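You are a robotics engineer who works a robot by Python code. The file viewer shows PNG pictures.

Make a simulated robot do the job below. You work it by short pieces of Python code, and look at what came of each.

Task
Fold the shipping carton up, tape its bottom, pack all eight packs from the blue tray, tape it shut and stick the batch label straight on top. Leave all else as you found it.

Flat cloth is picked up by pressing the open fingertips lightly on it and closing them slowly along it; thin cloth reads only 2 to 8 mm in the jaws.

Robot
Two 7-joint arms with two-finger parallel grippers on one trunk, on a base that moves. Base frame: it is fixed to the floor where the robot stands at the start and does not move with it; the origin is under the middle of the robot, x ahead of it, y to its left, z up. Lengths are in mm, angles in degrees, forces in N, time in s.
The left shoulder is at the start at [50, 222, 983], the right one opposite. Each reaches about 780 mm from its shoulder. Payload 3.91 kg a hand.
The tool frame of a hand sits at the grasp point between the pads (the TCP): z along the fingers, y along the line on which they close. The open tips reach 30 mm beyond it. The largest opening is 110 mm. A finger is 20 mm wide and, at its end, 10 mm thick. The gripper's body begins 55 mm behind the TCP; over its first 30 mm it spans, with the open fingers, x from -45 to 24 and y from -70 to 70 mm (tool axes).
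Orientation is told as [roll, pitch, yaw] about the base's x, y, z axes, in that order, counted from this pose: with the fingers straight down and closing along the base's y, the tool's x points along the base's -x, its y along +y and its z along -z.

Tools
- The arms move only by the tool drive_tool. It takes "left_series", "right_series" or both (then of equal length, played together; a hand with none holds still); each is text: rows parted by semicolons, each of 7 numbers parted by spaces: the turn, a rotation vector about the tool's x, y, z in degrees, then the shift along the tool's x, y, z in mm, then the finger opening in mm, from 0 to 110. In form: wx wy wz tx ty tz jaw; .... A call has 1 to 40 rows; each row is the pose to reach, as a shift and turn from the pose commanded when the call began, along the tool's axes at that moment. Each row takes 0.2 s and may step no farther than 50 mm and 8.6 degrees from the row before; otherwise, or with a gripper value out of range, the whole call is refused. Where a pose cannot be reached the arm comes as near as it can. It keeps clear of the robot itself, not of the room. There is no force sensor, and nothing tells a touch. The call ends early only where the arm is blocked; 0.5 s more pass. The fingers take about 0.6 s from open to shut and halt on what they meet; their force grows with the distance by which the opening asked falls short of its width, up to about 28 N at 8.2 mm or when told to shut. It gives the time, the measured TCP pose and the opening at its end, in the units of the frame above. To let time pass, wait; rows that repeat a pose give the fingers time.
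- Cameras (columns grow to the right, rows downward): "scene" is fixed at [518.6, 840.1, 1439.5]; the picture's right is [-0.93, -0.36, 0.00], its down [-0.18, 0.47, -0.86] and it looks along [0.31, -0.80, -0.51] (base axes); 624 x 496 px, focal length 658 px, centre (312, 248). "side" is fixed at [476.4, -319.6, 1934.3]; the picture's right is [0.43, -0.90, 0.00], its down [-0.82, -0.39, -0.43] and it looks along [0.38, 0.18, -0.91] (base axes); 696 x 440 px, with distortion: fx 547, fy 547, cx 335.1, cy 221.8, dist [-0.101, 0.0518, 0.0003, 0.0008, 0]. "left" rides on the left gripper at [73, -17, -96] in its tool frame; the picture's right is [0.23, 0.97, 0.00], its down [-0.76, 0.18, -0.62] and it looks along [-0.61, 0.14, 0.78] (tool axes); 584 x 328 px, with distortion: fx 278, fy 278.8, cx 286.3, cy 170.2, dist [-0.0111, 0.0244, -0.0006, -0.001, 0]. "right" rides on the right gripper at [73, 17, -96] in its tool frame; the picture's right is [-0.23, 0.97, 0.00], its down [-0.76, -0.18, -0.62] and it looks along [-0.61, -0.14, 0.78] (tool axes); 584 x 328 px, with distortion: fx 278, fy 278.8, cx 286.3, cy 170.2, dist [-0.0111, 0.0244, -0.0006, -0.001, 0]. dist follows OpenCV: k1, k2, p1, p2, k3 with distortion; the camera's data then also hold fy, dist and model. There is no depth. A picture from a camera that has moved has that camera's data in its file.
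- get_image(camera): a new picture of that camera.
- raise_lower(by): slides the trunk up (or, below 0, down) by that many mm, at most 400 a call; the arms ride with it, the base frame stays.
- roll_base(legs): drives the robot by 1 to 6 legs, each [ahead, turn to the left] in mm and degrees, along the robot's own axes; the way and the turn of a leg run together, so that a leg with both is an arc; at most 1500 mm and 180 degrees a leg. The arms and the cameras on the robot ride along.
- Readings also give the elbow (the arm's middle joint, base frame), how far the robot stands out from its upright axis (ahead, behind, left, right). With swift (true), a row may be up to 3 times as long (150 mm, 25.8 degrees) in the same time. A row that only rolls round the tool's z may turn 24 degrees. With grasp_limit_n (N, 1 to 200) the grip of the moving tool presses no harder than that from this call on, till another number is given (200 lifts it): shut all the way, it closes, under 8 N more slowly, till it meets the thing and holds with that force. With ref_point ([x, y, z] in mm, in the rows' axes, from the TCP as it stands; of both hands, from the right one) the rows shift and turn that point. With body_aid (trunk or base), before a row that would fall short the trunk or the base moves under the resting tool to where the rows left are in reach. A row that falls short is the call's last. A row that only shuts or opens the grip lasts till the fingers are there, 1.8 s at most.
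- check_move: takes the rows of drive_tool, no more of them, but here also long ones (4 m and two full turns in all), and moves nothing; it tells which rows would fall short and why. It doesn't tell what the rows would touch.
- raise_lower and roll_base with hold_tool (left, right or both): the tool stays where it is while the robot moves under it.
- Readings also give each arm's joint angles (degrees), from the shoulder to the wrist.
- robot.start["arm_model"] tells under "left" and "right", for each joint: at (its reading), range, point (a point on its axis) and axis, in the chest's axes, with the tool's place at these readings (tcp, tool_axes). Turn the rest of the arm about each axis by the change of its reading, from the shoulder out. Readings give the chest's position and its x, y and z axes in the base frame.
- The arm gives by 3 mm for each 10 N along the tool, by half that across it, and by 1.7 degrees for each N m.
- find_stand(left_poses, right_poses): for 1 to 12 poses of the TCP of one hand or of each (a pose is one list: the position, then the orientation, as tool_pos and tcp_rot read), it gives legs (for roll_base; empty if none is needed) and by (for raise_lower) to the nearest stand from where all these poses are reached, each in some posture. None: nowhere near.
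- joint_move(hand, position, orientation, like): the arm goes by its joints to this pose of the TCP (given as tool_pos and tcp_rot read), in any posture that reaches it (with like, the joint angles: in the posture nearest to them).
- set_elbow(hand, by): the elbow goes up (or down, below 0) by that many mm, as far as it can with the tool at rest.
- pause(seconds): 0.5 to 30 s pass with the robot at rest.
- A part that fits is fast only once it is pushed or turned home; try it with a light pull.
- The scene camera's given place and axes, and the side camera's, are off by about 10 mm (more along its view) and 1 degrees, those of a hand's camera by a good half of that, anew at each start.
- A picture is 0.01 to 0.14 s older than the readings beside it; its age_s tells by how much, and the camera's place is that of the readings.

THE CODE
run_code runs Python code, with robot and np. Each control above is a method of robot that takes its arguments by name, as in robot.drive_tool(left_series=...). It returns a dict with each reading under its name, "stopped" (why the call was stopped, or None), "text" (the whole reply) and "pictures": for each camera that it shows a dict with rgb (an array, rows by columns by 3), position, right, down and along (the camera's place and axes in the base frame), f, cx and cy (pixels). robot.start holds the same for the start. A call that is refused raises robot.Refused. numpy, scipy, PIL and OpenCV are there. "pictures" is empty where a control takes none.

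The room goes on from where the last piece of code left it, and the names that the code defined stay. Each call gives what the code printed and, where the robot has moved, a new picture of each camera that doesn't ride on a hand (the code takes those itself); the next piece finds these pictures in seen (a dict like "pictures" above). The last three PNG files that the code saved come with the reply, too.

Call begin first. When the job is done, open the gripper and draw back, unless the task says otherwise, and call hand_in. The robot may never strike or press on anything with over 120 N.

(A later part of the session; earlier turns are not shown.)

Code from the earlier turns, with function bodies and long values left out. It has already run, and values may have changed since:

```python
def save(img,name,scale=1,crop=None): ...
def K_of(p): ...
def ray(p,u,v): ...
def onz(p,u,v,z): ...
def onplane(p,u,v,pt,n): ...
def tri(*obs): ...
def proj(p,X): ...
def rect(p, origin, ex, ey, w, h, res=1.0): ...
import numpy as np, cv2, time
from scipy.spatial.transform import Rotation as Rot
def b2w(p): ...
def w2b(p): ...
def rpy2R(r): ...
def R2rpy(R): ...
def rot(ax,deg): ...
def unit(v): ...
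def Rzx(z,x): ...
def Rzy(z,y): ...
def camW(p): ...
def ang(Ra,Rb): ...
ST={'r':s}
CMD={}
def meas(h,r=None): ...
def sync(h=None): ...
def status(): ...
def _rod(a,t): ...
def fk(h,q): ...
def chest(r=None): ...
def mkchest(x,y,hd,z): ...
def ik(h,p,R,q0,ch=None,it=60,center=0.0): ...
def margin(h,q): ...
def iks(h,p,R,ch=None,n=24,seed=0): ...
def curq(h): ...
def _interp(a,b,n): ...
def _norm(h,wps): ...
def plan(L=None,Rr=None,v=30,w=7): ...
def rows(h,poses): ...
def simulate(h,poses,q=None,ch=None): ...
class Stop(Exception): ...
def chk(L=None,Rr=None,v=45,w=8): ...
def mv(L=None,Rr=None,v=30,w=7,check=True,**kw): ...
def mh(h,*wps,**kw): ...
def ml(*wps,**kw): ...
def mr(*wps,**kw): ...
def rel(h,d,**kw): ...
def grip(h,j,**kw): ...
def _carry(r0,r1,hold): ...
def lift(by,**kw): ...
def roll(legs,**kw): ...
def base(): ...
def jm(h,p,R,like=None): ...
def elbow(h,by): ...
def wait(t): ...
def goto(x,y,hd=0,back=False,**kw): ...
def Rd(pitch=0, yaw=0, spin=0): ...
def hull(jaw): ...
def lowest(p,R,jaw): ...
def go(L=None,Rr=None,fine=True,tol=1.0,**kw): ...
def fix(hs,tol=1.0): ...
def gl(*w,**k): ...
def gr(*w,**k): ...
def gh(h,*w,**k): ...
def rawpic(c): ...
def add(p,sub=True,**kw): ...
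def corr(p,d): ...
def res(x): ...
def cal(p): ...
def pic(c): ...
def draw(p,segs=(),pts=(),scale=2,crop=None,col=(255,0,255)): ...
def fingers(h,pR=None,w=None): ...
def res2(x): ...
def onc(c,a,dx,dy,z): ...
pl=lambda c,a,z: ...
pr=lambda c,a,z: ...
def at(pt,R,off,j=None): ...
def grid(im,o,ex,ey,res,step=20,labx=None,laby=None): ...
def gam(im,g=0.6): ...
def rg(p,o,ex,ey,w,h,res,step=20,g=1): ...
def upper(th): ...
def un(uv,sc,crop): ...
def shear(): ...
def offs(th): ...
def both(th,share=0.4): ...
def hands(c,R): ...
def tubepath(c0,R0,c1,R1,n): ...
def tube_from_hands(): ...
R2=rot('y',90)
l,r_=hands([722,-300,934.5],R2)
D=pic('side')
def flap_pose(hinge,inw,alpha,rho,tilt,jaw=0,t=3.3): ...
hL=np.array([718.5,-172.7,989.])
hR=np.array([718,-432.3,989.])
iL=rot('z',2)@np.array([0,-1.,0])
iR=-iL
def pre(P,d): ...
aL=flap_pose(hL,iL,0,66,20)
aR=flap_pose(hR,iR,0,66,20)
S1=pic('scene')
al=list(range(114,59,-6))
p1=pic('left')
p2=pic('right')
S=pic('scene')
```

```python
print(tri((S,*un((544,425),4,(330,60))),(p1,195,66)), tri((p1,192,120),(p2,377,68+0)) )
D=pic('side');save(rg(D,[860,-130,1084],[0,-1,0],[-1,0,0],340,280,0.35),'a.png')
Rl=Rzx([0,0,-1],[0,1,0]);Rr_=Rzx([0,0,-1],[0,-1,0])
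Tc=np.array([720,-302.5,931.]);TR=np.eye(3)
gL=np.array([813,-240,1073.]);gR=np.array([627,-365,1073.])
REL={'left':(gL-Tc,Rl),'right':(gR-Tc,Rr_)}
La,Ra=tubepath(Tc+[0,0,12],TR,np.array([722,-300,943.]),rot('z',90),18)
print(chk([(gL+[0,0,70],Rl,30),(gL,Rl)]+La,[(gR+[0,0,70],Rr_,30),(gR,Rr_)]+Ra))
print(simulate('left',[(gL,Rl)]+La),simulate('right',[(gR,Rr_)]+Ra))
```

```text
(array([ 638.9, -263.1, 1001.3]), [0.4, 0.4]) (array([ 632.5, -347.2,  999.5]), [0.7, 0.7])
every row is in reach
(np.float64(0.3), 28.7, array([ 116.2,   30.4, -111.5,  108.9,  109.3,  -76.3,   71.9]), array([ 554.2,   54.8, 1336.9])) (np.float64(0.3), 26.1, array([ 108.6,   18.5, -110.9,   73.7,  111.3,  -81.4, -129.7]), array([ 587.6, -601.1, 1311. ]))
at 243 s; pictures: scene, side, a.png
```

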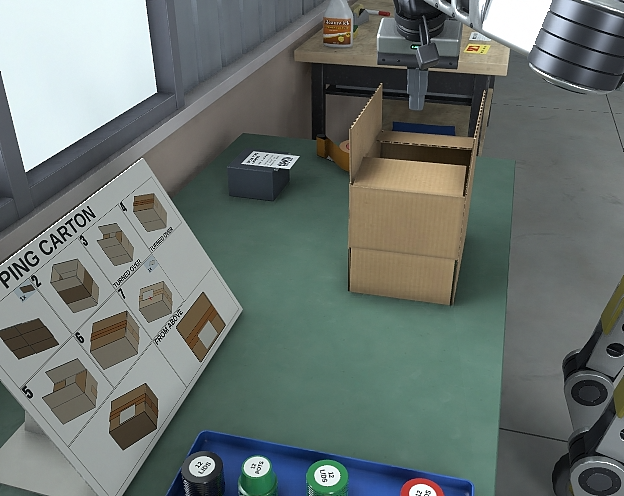

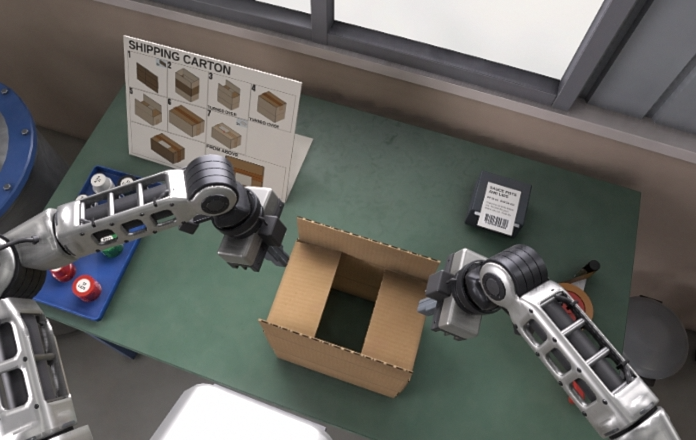

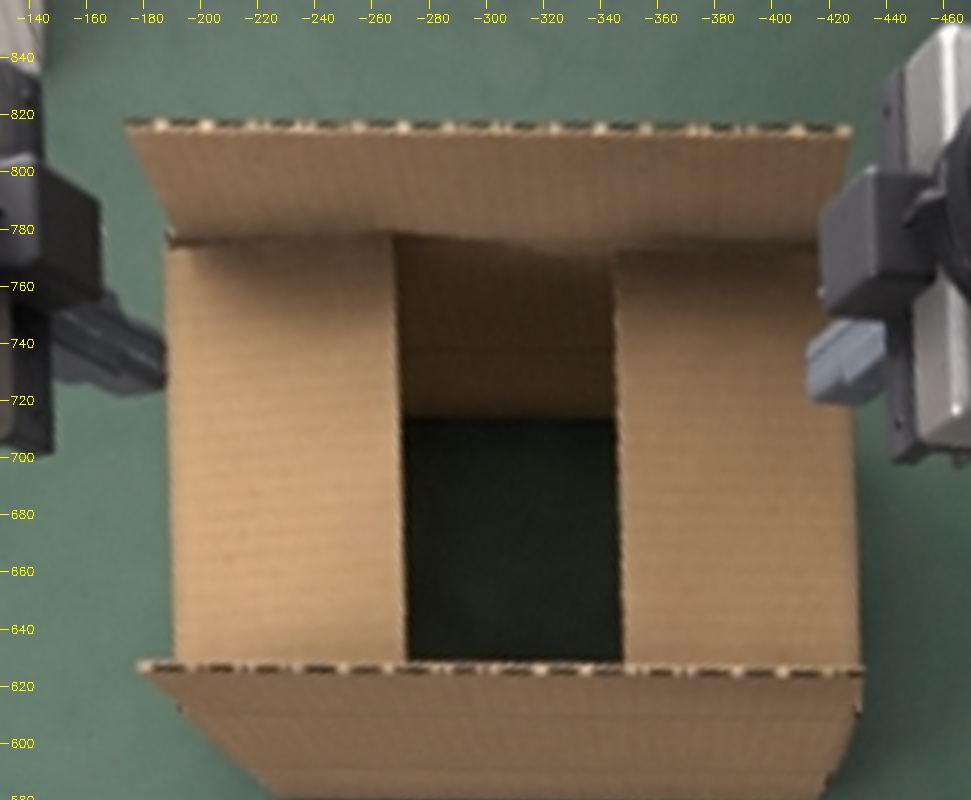

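```python
gL=np.array([812,-240,1073.]);gR=np.array([628.5,-365,1073.])
REL={'left':(gL-Tc,Rl),'right':(gR-Tc,Rr_)}
go([(gL+[0,0,75],Rl,36)],[(gR+[0,0,75],Rr_,36)])
mv([(gL,Rl,36)],[(gR,Rr_,36)],v=20)
mv([(None,None,0)]*4,[(None,None,0)]*4,check=False);print(ST['r']['left_width'],ST['r']['right_width'])
l,r_=hands(Tc+[0,0,14],TR);mv([l],[r_],v=8)
La,Ra=tubepath(Tc+[0,0,14],TR,np.array([722,-300,945.]),rot('z',90.4),24);mv(La,Ra)
c,R,cs=tube_from_hands();print(cs,Rot.from_matrix(R).as_euler('xyz',degrees=True))
dz=c[2]-945
l,r_=hands([722,-300,930.5-dz],rot('z',90.4));mv([l],[r_],v=5);print(tube_from_hands()[2])
mv([(None,None,30)]*3,[(None,None,30)]*3,check=False)
go([(meas('left')[0]+[0,0,65],),([700,-90,1140],Rd(0,0,90),0)],[(meas('right')[0]+[0,0,65],),([740,-520,1140],Rd(0,0,-90),0)],fine=False)
D=pic('side');S=pic('scene')
save(rg(D,[900,-160,1084],[0,-1,0],[-1,0,0],280,340,0.35),'a.png');status()
```

```text
3.0 2.9
[array([ 720.9, -298.8,  943.4]), array([ 721.8, -298.1,  946.4])] [ 0.1 -0.1 90. ]
[array([ 720.9, -298.9,  930.3]), array([ 722.6, -299.1,  932.5])]
left p [ 701.5  -89.9 1143.3] z [0.01, 0.0, -1.0] x [-0.0, 1.0, 0.0] w 0.0 err [1.5 0.1 3.3] 0.3 q [114.1, 47.3, -101.4, 100.9, 106.8, -93.2, -37.5] elb [ 511.3  125.5 1307.9]
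right p [ 740.  -519.8 1141.1] z [-0.0, -0.01, -1.0] x [-0.0, -1.0, 0.01] w 0.0 err [0.  0.2 1.1] 0.3 q [126.5, 38.1, -123.6, 89.9, 118.0, -82.4, -48.6] elb [ 515.8 -694.3 1358.6]
t 260.1 base [ 261.3 -300.7] 0.2 chest z 1225.5 stopped None
at 260 s; pictures: scene, side, a.png
```

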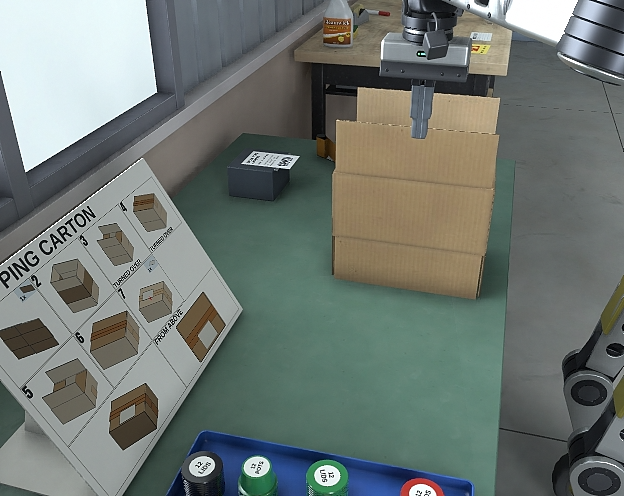

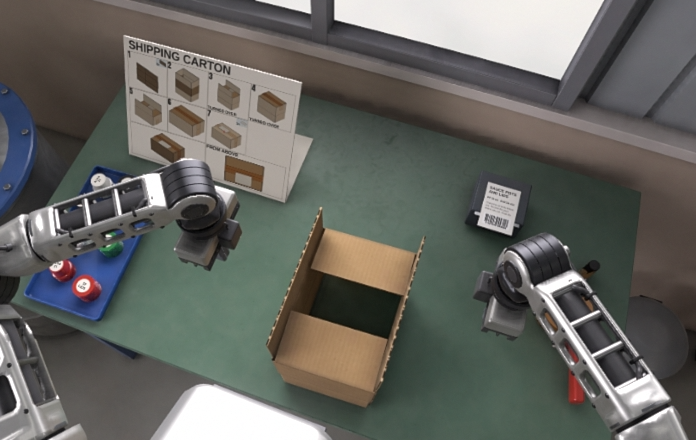

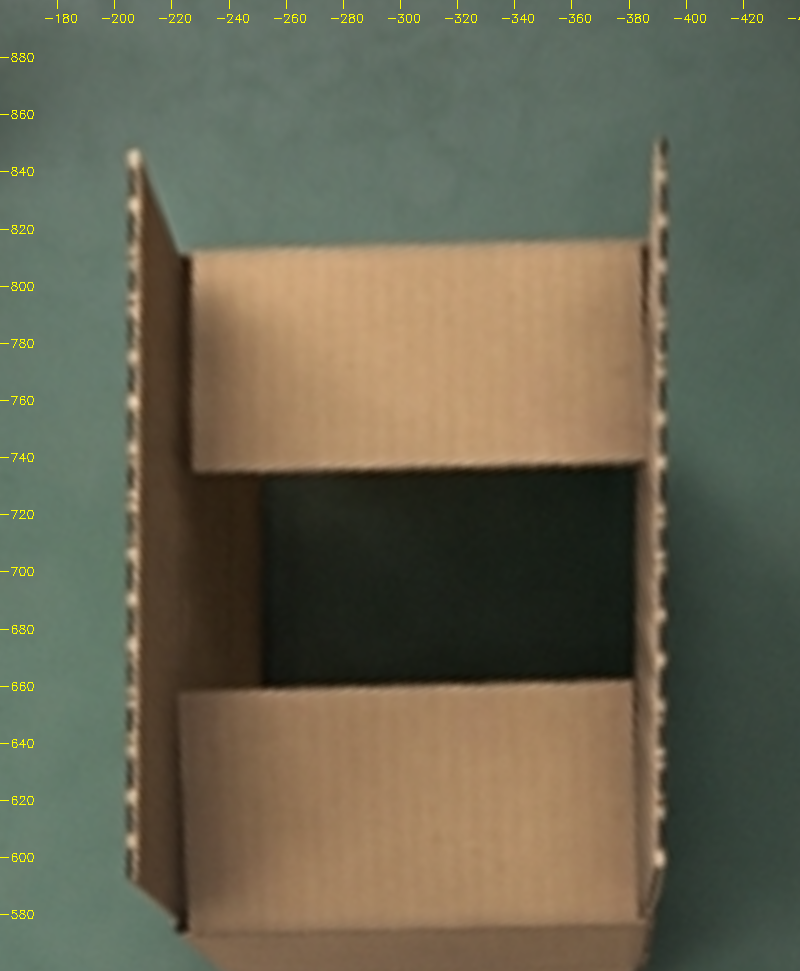

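```python
cy=-298.7
hL=np.array([722,cy+89.3,993.]);hR=np.array([722,cy-89.3,993.]);iL=np.array([0,-1.,0]);iR=-iL
aL=flap_pose(hL,iL,0,58,28);aR=flap_pose(hR,iR,0,58,28)
go([pre(aL,-iL*25+[0,0,60]),pre(aL,-iL*12)],[pre(aR,-iR*25+[0,0,60]),pre(aR,-iR*12)])
al=list(range(0,85,6))
mv([flap_pose(hL,iL,a,58,28) for a in al],[flap_pose(hR,iR,a,58,28) for a in al],v=8);status()
def tip(h,off=(-10,0,30)): p,R=meas(h);return p+R@np.array(off,float)
for a in (87,90,92):
    mv([flap_pose(hL,iL,a,58,28)],[flap_pose(hR,iR,a,58,28)],check=False);print(a,CMD['left'][0][2]-meas('left')[0][2],tip('left'),tip('right'))
S=pic('scene');save(draw(S,scale=4,crop=(310,80,520,320)),'a.png');save(np.vstack([pic('left')['rgb'],pic('right')['rgb']]),'b.png',2)
```

```text
time: 265.4
left_tool_pos: [743.6, -121.0, 1070.7]
left_tcp_rot: [-0.5, -25.0, -83.0]
left_width: 0.0
left_joint angles: [98.2, 42.0, -98.1, 97.2, 111.3, -66.7, -38.2]
left_elbow: [530.1, 160.8, 1256.4]
right_tool_pos: [765.1, -321.0, 1068.2]
right_tcp_rot: [-0.1, -25.1, 95.2]
right_width: 0.0
right_joint angles: [112.2, 37.5, -117.7, 97.3, 123.6, -55.1, -43.2]
right_elbow: [615.0, -630.5, 1312.5]
left joints allow a turn about the tool's z of: [130.0, -240.0]
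right joints allow a turn about the tool's z of: [240.0, -130.0]
trunk travel left (down, up): [-469.0, 13.0]
robot x, y, heading: [291.7, -271.6, 6.2]
stands out: [522.0, 293.0, 472.0, 461.0]
chest position: [291.2, -274.8, 1226.0]
chest axes: [[0.9945, 0.1045, 0.0], [-0.1045, 0.9945, 0.0], [0.0, 0.0, 1.0]]
stopped in row 11 (left hand): the arm was blocked; the commanded pose is now the measured one
Traceback (most recent call last):
  File "code52", line 7, in <module>
    mv([flap_pose(hL,iL,a,58,28) for a in al],[flap_pose(hR,iR,a,58,28) for a in al],v=8);status()
    ~~^^^^^^^^^^^^^^^^^^^^^^^^^^^^^^^^^^^^^^^^^^^^^^^^^^^^^^^^^^^^^^^^^^^^^^^^^^^^^^^^^^^
Stop: stopped in row 11 (left hand): the arm was blocked; the commanded pose is now the measured one
at 265 s; pictures: scene, side
```

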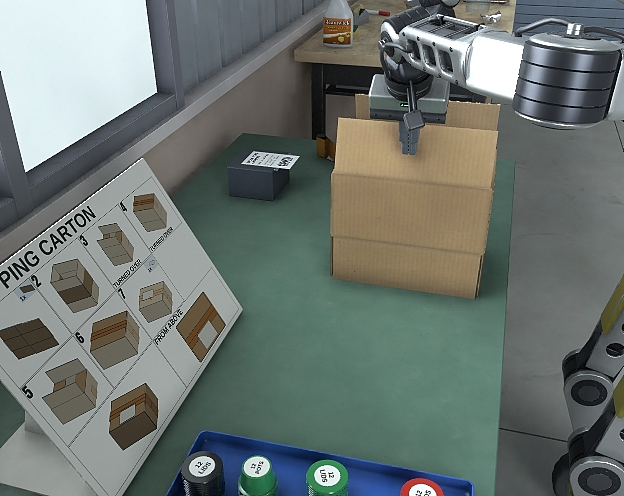

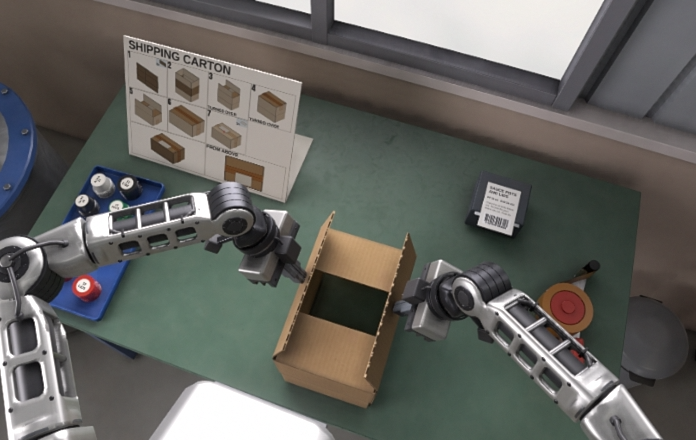

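```python
go([(meas('left')[0]+[0,30,20],),([722,-130,1140],Rd(0,0,90)@rot('y',0))],[(meas('right')[0]+[0,-30,20],),([722,-470,1140],Rd(0,0,-90))],fine=False)
D=pic('side');S=pic('scene')
save(rg(D,[900,-160,1084],[0,-1,0],[-1,0,0],280,340,0.35),'a.png');save(draw(S,scale=4,crop=(310,60,520,320)),'b.png');save(np.vstack([pic('left')['rgb'],pic('right')['rgb']]),'c.png',2);status()
```

```text
left p [ 721.2 -132.9 1138.3] z [0.0, -0.01, -1.0] x [0.0, 1.0, -0.01] w 0.0 err [-0.8 -2.9 -1.7] 0.8 q [112.5, 39.1, -102.0, 95.3, 107.9, -90.2, -35.6] elb [ 538.3   94.4 1315.7]
right p [ 718.1 -466.6 1137.1] z [0.01, 0.01, -1.0] x [0.01, -1.0, -0.01] w 0.0 err [-3.9  3.4 -2.9] 0.8 q [127.4, 33.7, -122.9, 96.0, 120.0, -77.6, -40.1] elb [ 520.3 -675.9 1375.6]
t 267.7 base [ 261.4 -300.7] 0.2 chest z 1226.8 stopped None
at 268 s; pictures: scene, side, a.png, b.png, c.png
```

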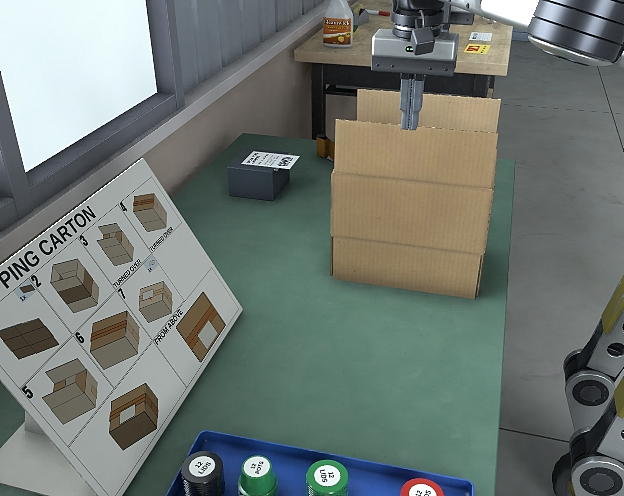

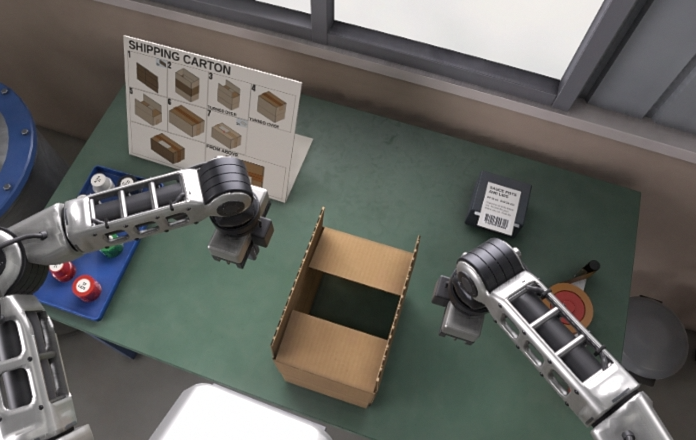

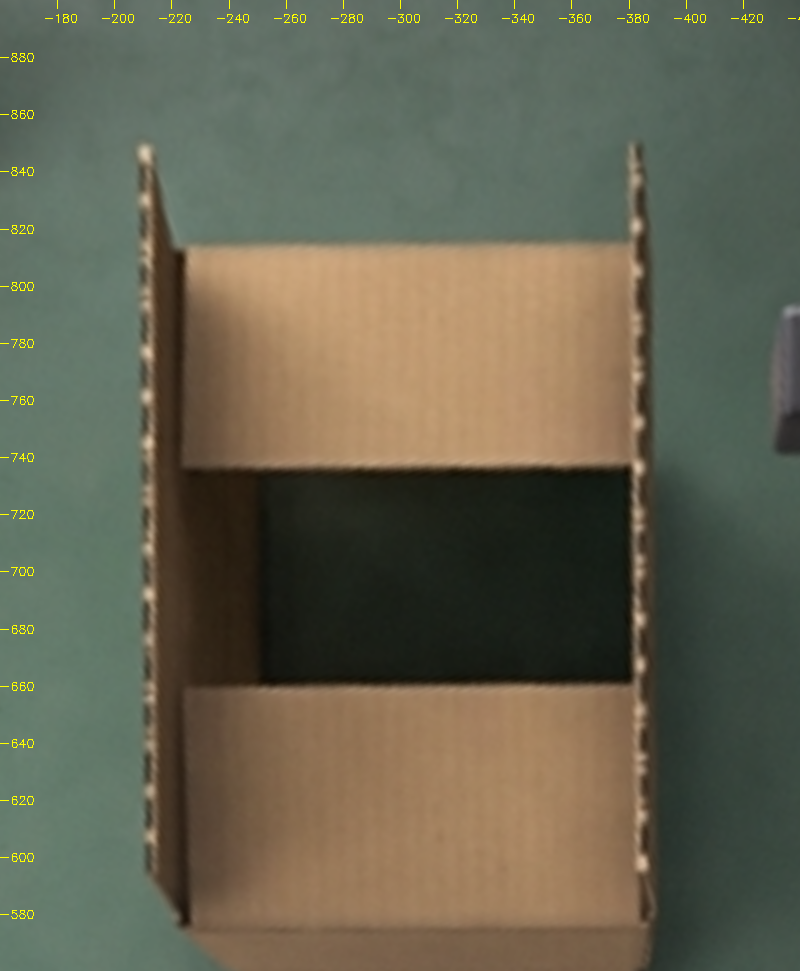

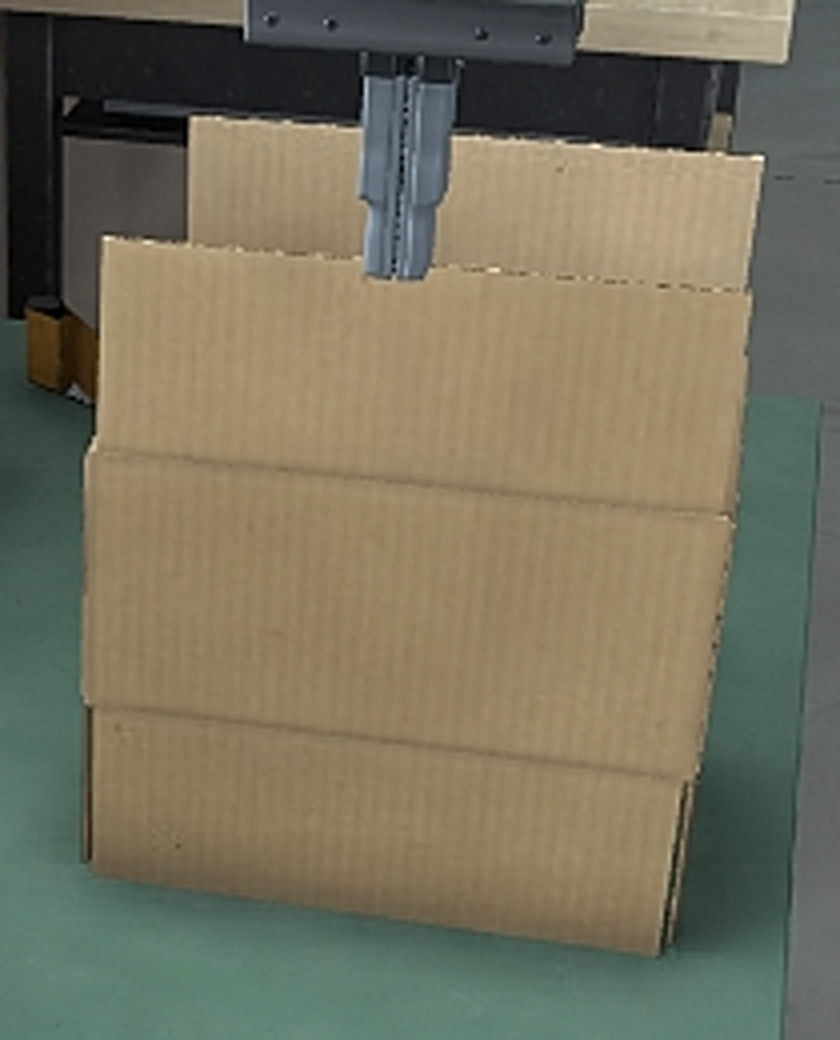

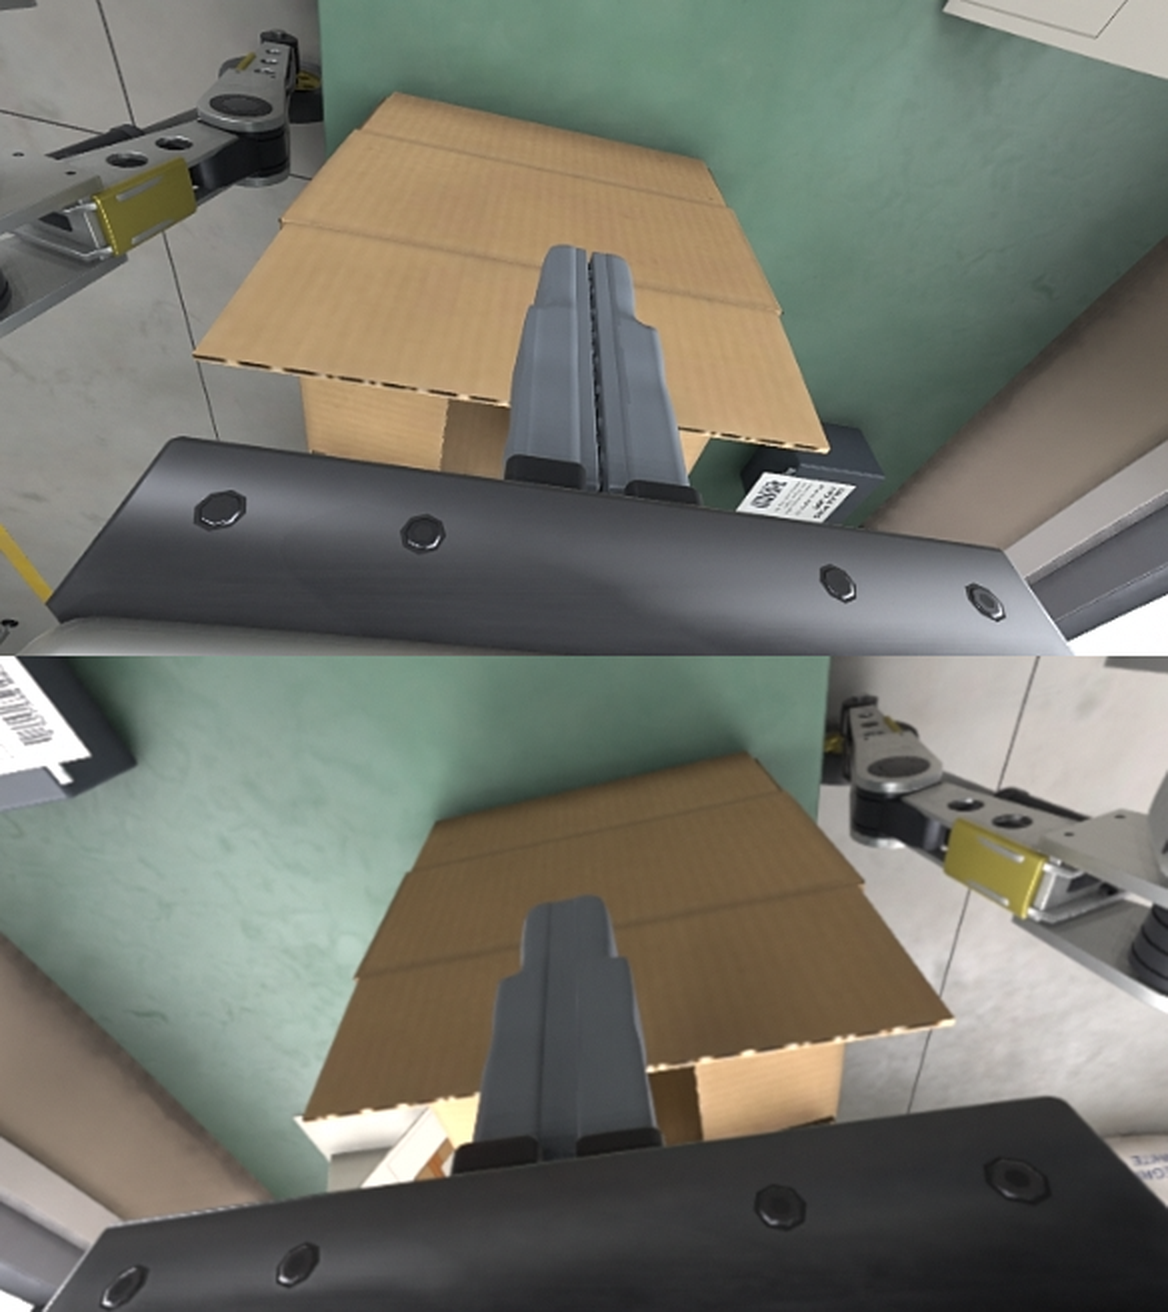

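```python
roll([[58,0]])
cy=-297.7
hF=np.array([722+129.8,cy,989.]);hN=np.array([722-129.8,cy,989.]);iF=np.array([-1.,0,0]);iN=-iF
aF=flap_pose(hF,iF,75,66,10);aN=flap_pose(hN,iN,75,66,15)
print(chk([(aF[0]+[0,60,110],Rd(0,0,135)),pre(aF,[0,0,110]),aF,flap_pose(hF,iF,128,66,10)],[(aN[0]+[0,-60,110],Rd(0,0,-45)),pre(aN,[0,0,110]),aN,flap_pose(hN,iN,128,66,15)]))
print(aF[0],aN[0])
```

```text
every row is in reach
[ 804.  -297.7 1037.1] [ 637.7 -297.7 1035.7]
at 269 s; pictures: scene, side
```

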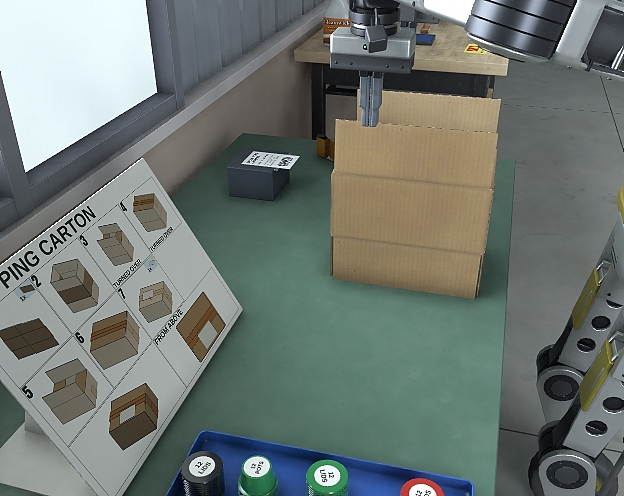

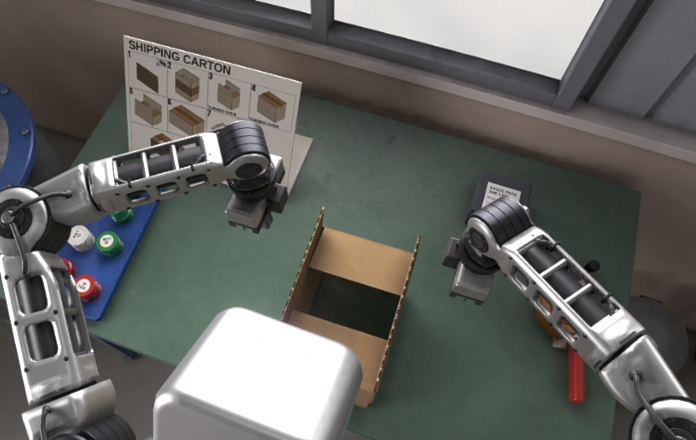

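```python
go([(aF[0]+[0,60,110],Rd(0,0,135)),pre(aF,[0,0,110])],[(aN[0]+[0,-60,110],Rd(0,0,-45)),pre(aN,[0,0,110])])
go([aF],[aN],v=20)
al=list(range(81,124,6))+[126]
mv([flap_pose(hF,iF,a,66,10) for a in al],[flap_pose(hN,iN,a,66,15) for a in al],v=8);wait(2);status()
al=list(range(120,74,-9))
mv([flap_pose(hF,iF,a,66,10) for a in al]+[pre(aF,[0,0,110])],[flap_pose(hN,iN,a,66,15) for a in al]+[pre(aN,[0,0,110])],v=20)
p1=pic('left');p2=pic('right');save(np.vstack([p1['rgb'],p2['rgb']]),'b.png',2)
```

```text
left p [ 802.9 -299.4  995. ] z [-0.17, 0.0, -0.99] x [0.99, 0.0, -0.17] w 0.4 err [-0.2 -1.7  2.7] 0.2 q [88.9, 6.0, -98.1, 64.0, 101.0, -87.6, -122.8] elb [ 668.3  -66.1 1220.1]
right p [ 642.  -298.5  993.9] z [0.27, -0.0, -0.96] x [-0.96, 0.0, -0.27] w 0.0 err [ 2.8 -0.8  2.1] 0.6 q [130.0, -7.0, -131.3, 121.6, 91.7, -40.5, 118.4] elb [ 602.5 -474.  1410.1]
t 279.5 base [ 320.1 -300. ] -0.2 chest z 1227.2 stopped None
at 282 s; pictures: scene, side, b.png
```

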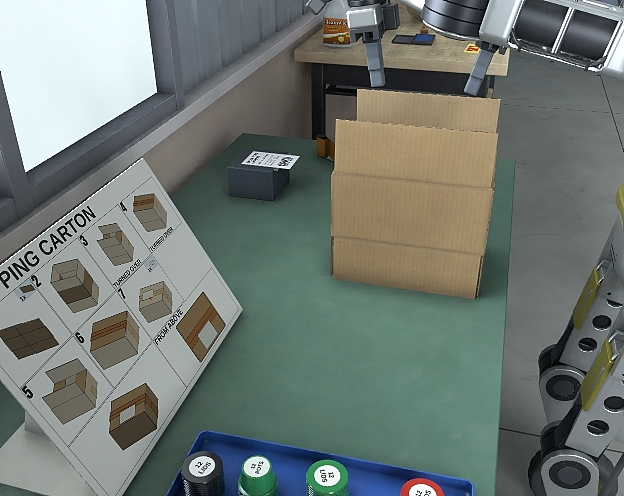

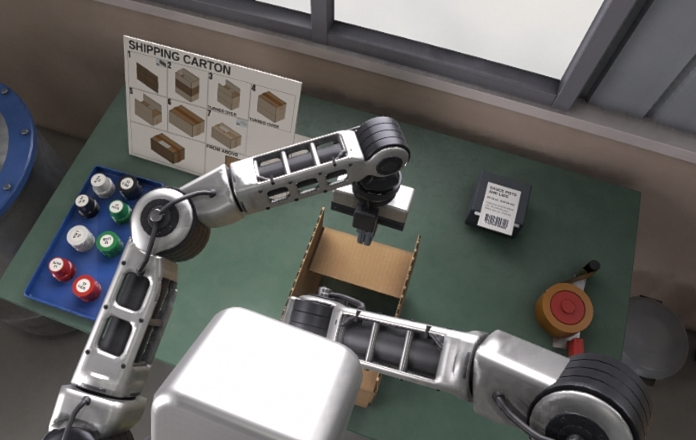

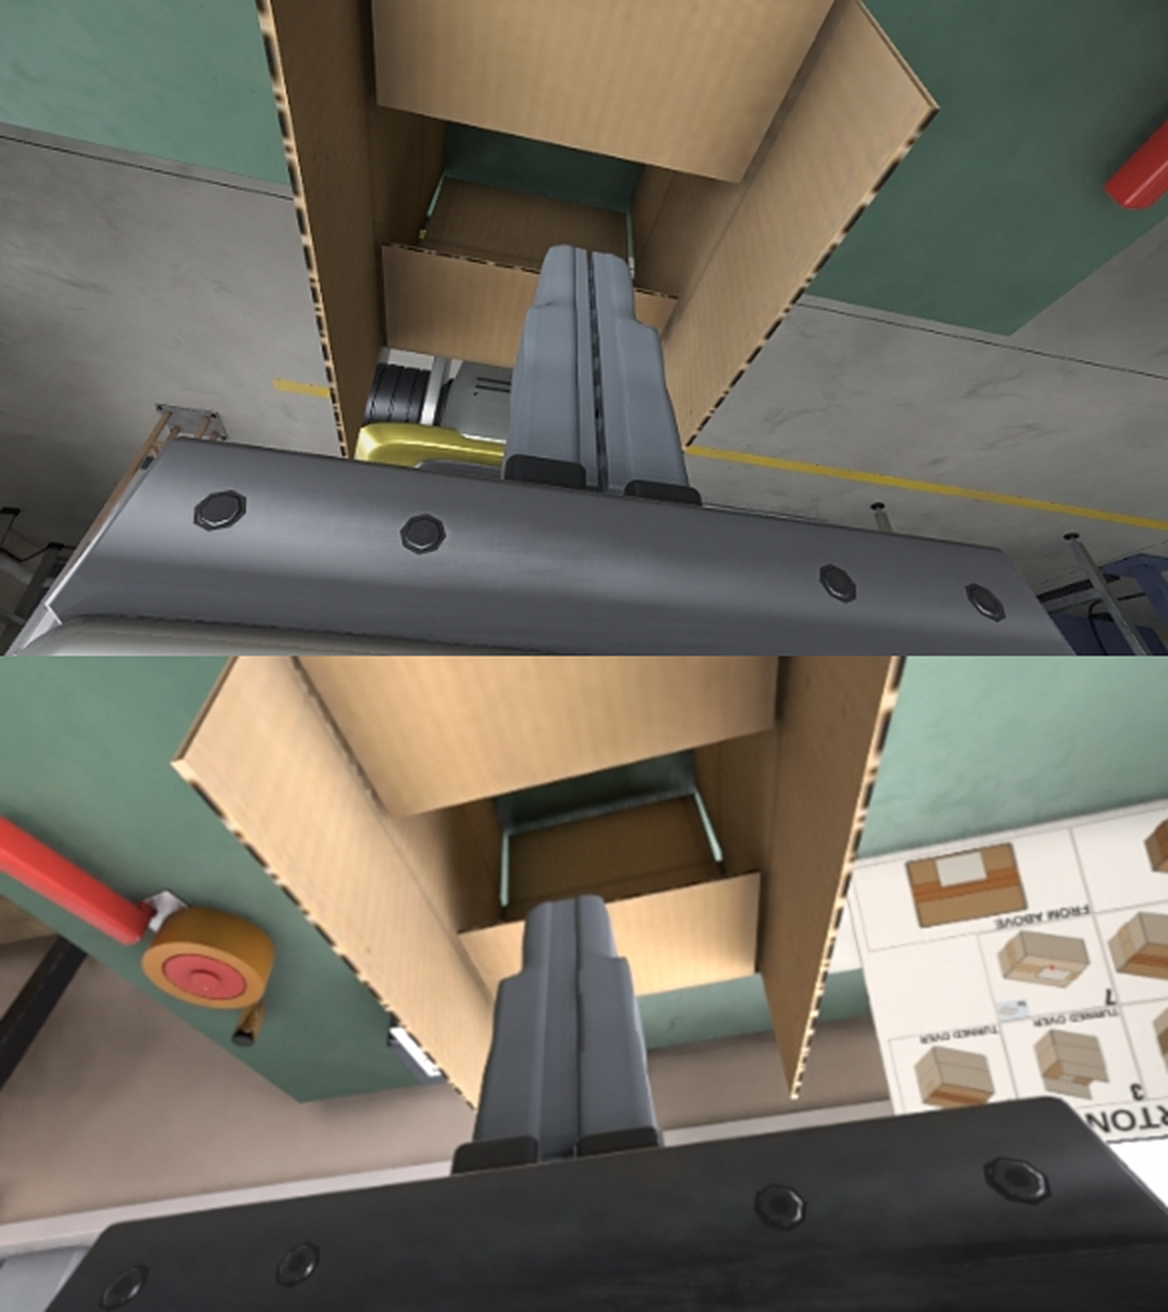

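```python
h2=lambda u,v:((u+.5)/2-.5,(v+.5)/2-.5)
for nm,a,b in [('farL',(377,104),(759,219)),('farR',(738,182),(460,281)),('nearL',(383,248),(775,72)),('nearR',(676,301),(410,159))]:
    print(nm,tri((p1,*h2(*a)),(p2,*h2(*b))))
print(onplane(p1,*h2(386,345),[589,0,0],[1,0,0]),onplane(p2,*h2(755,317),[855,0,0],[1,0,0]))
save(np.hstack([rg(p1,[580,cy+89.3,1040],[1,0,0],[0,0,-1],280,100,0.25,g=0.6)]),'a.png')
save(np.hstack([rg(p2,[580,cy+89.3,1040],[1,0,0],[0,0,-1],280,100,0.25,g=0.6)]),'b.png')
```

```text
farL (array([ 765.3, -211.7,  988.5]), [0.7, 0.7])
farR (array([ 767.1, -384.1,  987.4]), [0.8, 0.8])
nearL (array([ 681.7, -210.8,  989.4]), [0.6, 0.6])
nearR (array([ 684.1, -379.7,  987.4]), [3.1, 3.1])
[ 589.  -209.3  983.3] [ 855.  -210.3  987.1]
at 282 s; pictures: a.png, b.png
```

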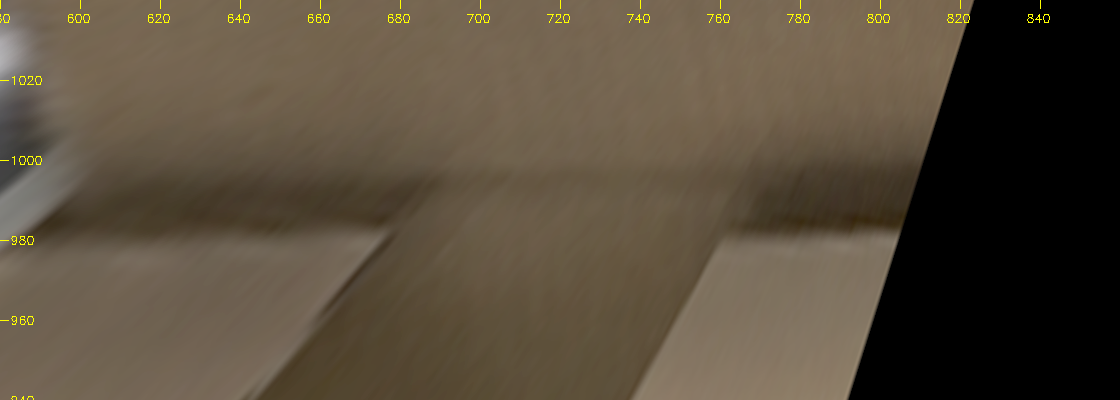

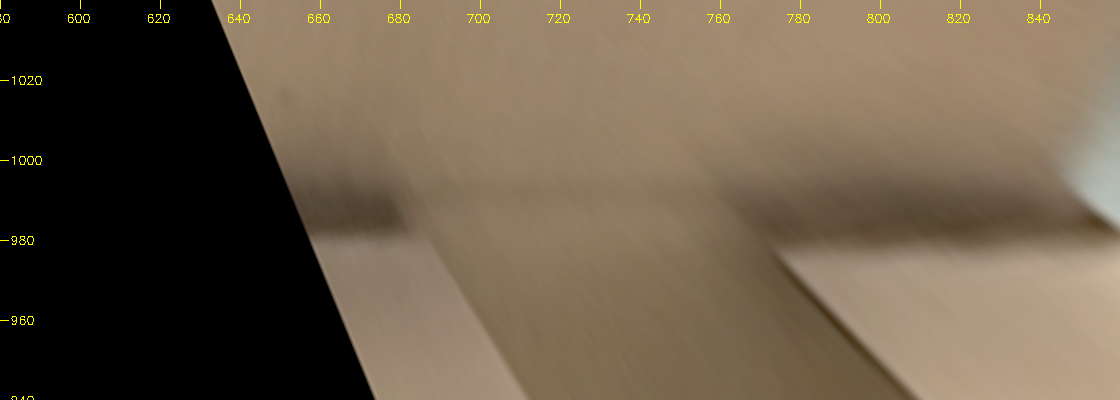

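```python
def errs(): return {h:meas(h)[0]-CMD[h][0] for h in CMD}
def tip(h,off=(-10,0,30)): p,R=meas(h);return p+R@np.array(off,float)
hL=np.array([722,cy+89.3,992.5]);hR=np.array([722,cy-89.3,992.5]);iL=np.array([0,-1.,0]);iR=-iL
aL=flap_pose(hL,iL,0,58,28);aR=flap_pose(hR,iR,0,58,28)
go([([790,-200,1147],Rd(0,0,135)),pre(aL,-iL*35+[0,0,70]),pre(aL,-iL*10)],[([660,-400,1147],Rd(0,0,-45)),pre(aR,-iR*35+[0,0,70]),pre(aR,-iR*10)])
for al in ([0,6,12,18],[24,30],[36,42],[48,54,60],[66,72,78],[84]):
    mv([flap_pose(hL,iL,a,58,28) for a in al],[flap_pose(hR,iR,a,58,28) for a in al],v=8,check=False);e=errs();print(al[-1],e)
    if max(np.linalg.norm(x) for x in e.values())>6: break
S=pic('scene');save(draw(S,scale=4,crop=(310,80,520,320)),'a.png');save(np.vstack([pic('left')['rgb'],pic('right')['rgb']]),'b.png',2)
```

```text
18 {'left': array([-0.8,  2. ,  0.2]), 'right': array([ 0.3, -1.8,  2.3])}
30 {'left': array([-0.9,  3.3,  1.5]), 'right': array([-0.3, -3.4,  2.8])}
42 {'left': array([-0.1,  4. , -0.3]), 'right': array([ 0. , -2.7,  2.2])}
60 {'left': array([0. , 2.3, 1.9]), 'right': array([ 0.3, -1.9,  2. ])}
78 {'left': array([-1.4,  3.8,  3.5]), 'right': array([-0.5, -1.6,  4.7])}
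84 {'left': array([0. , 4.4, 2.9]), 'right': array([-0.6, -2.3,  4.4])}
at 293 s; pictures: scene, side, a.png, b.png
```

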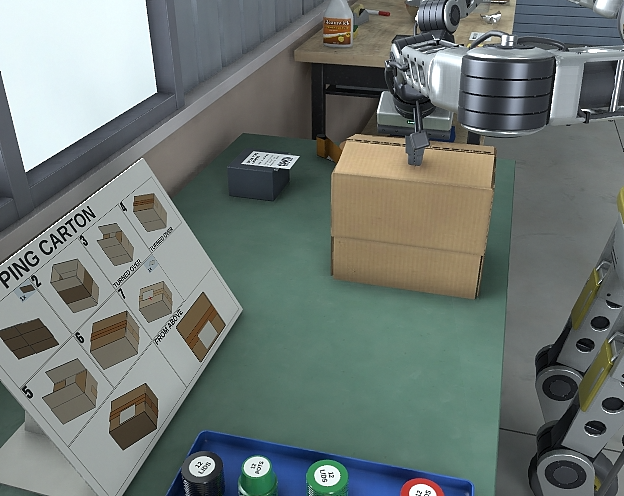

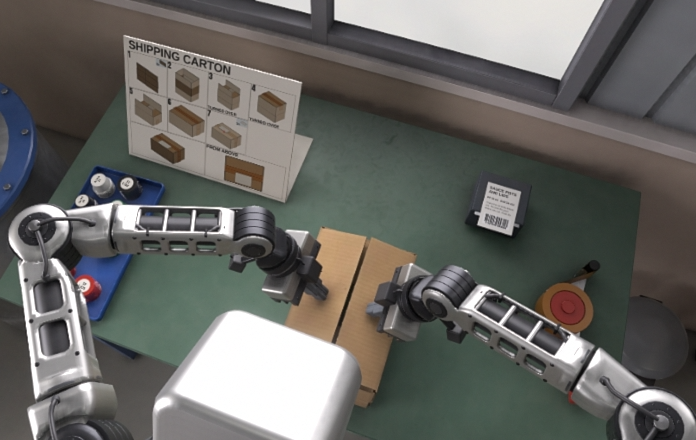

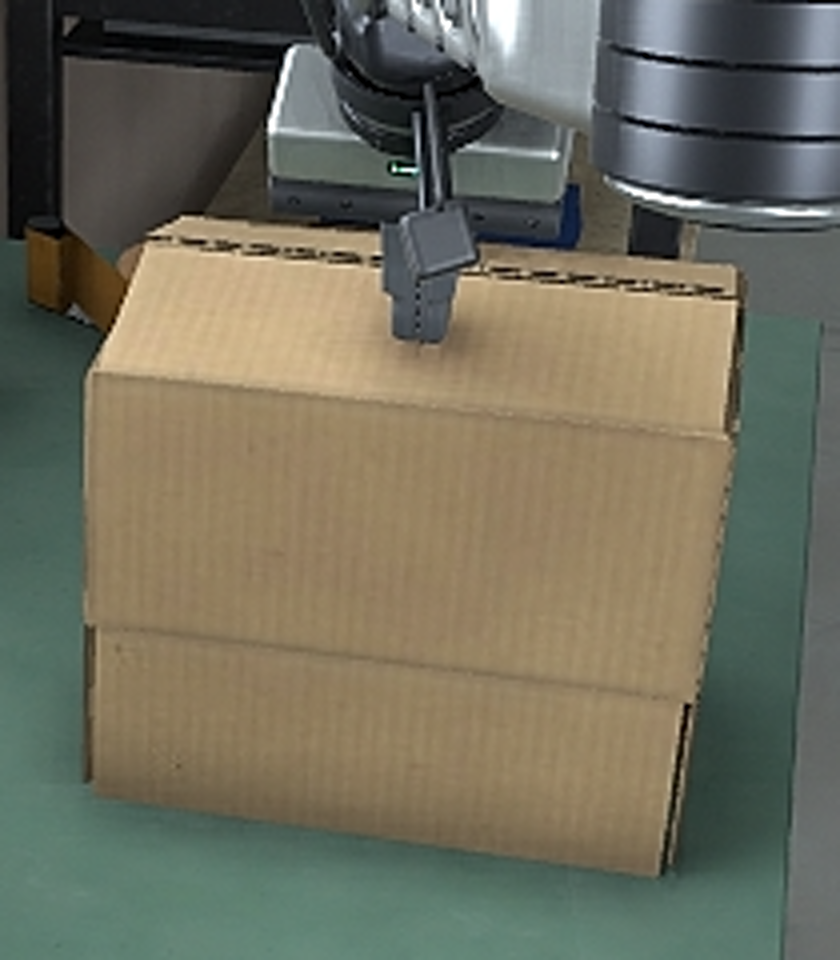

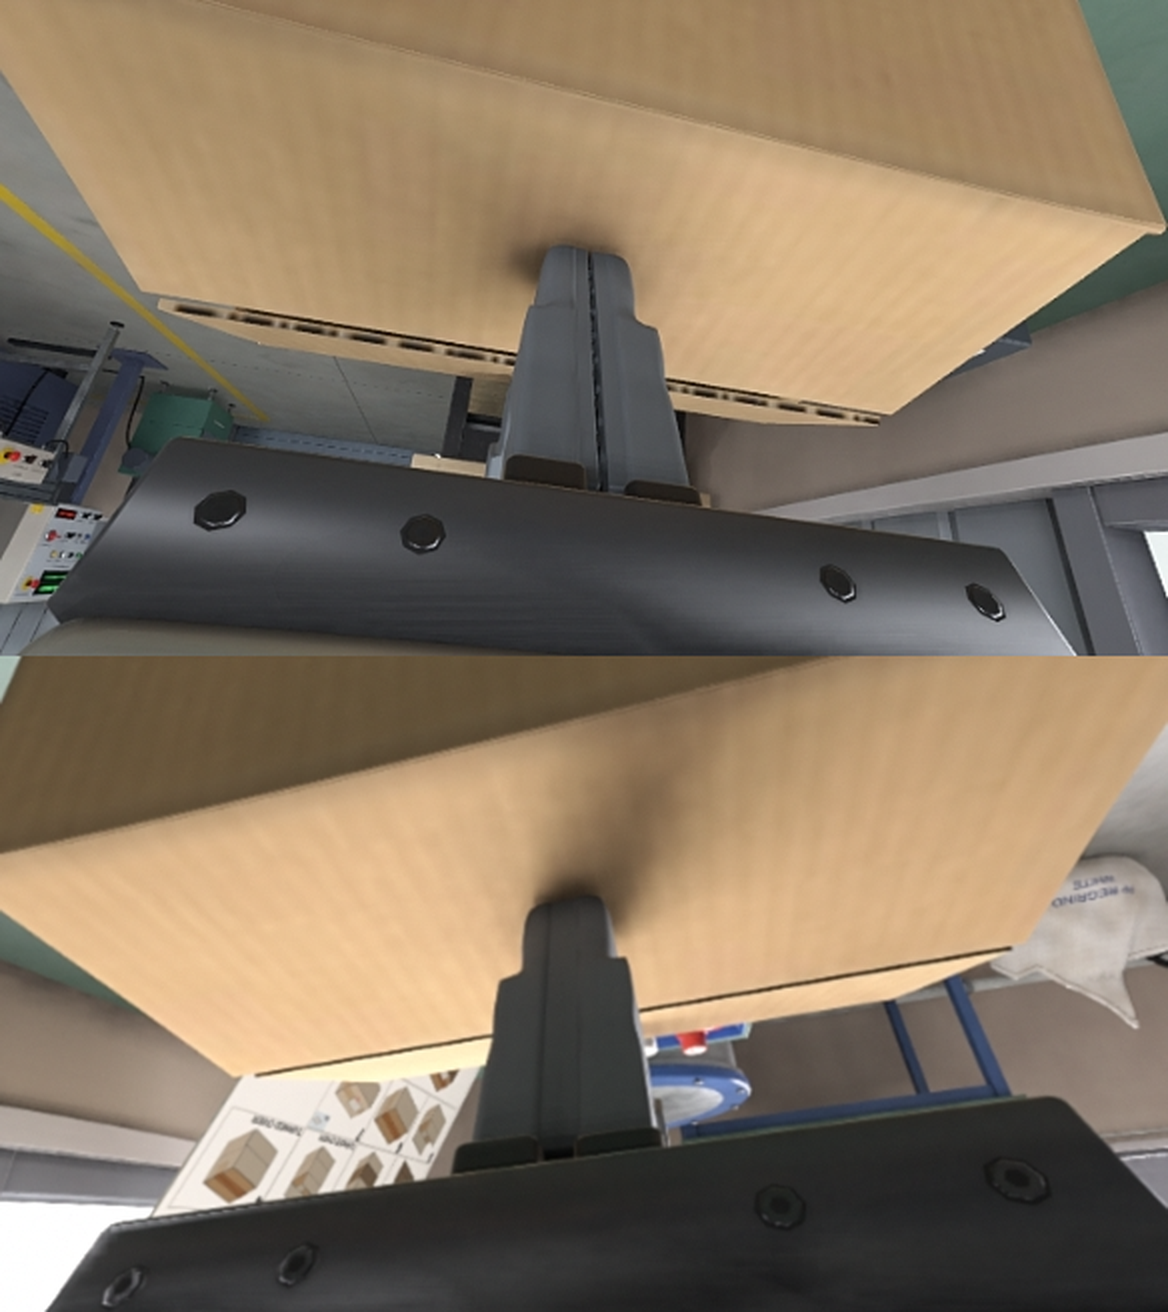

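```python
for a in (89,93,96,99):
    mv([flap_pose(hL,iL,a,58,28)],[flap_pose(hR,iR,a,58,28)],check=False);print(a,errs(),tip('left',(10,0,30)),tip('right',(10,0,30)),tip('left'),tip('right'))
    if max(x[2] for x in errs().values())>7: break
wait(10)
S1=pic('scene');D1=pic('side')
al=list(range(88,39,-8))
mv([flap_pose(hL,iL,a,58,28) for a in al]+[pre(flap_pose(hL,iL,40,58,28),[0,50,60])],[flap_pose(hR,iR,a,58,28) for a in al]+[pre(flap_pose(hR,iR,40,58,28),[0,-50,60])],v=15)
S=pic('scene');save(np.hstack([draw(S1,scale=3,crop=(310,80,520,320)),draw(S,scale=3,crop=(310,80,520,320))]),'a.png')
save(rg(D1,[900,-160,995],[0,-1,0],[-1,0,0],280,340,0.35),'b.png')
```

```text
89 {'left': array([-1.5,  2.5,  2.6]), 'right': array([-0.8, -0.7,  4.1])} [ 720.6 -245.8  999.1] [ 721.2 -347.8 1000.6] [ 720.6 -263.5 1008.4] [ 721.1 -330.1 1009.8]
93 {'left': array([-0.2,  3.2,  2.8]), 'right': array([-0.3, -1.2,  5.2])} [ 721.9 -246.1  996.4] [ 721.8 -347.4  998.8] [ 721.9 -263.8 1005.7] [ 721.7 -329.7 1008. ]
96 {'left': array([-0.2,  2. ,  2.9]), 'right': array([-0.8, -1.6,  5.3])} [ 722.  -247.8  994.3] [ 721.2 -347.3  996.7] [ 721.9 -265.5 1003.6] [ 721.1 -329.6 1005.9]
99 {'left': array([-0.5,  3. ,  4.5]), 'right': array([-0.3, -1. ,  5.9])} [ 721.8 -247.3  993.7] [ 721.8 -346.2  995.1] [ 721.8 -265.  1003. ] [ 721.6 -328.5 1004.4]
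at 308 s; pictures: scene, side, a.png, b.png
```

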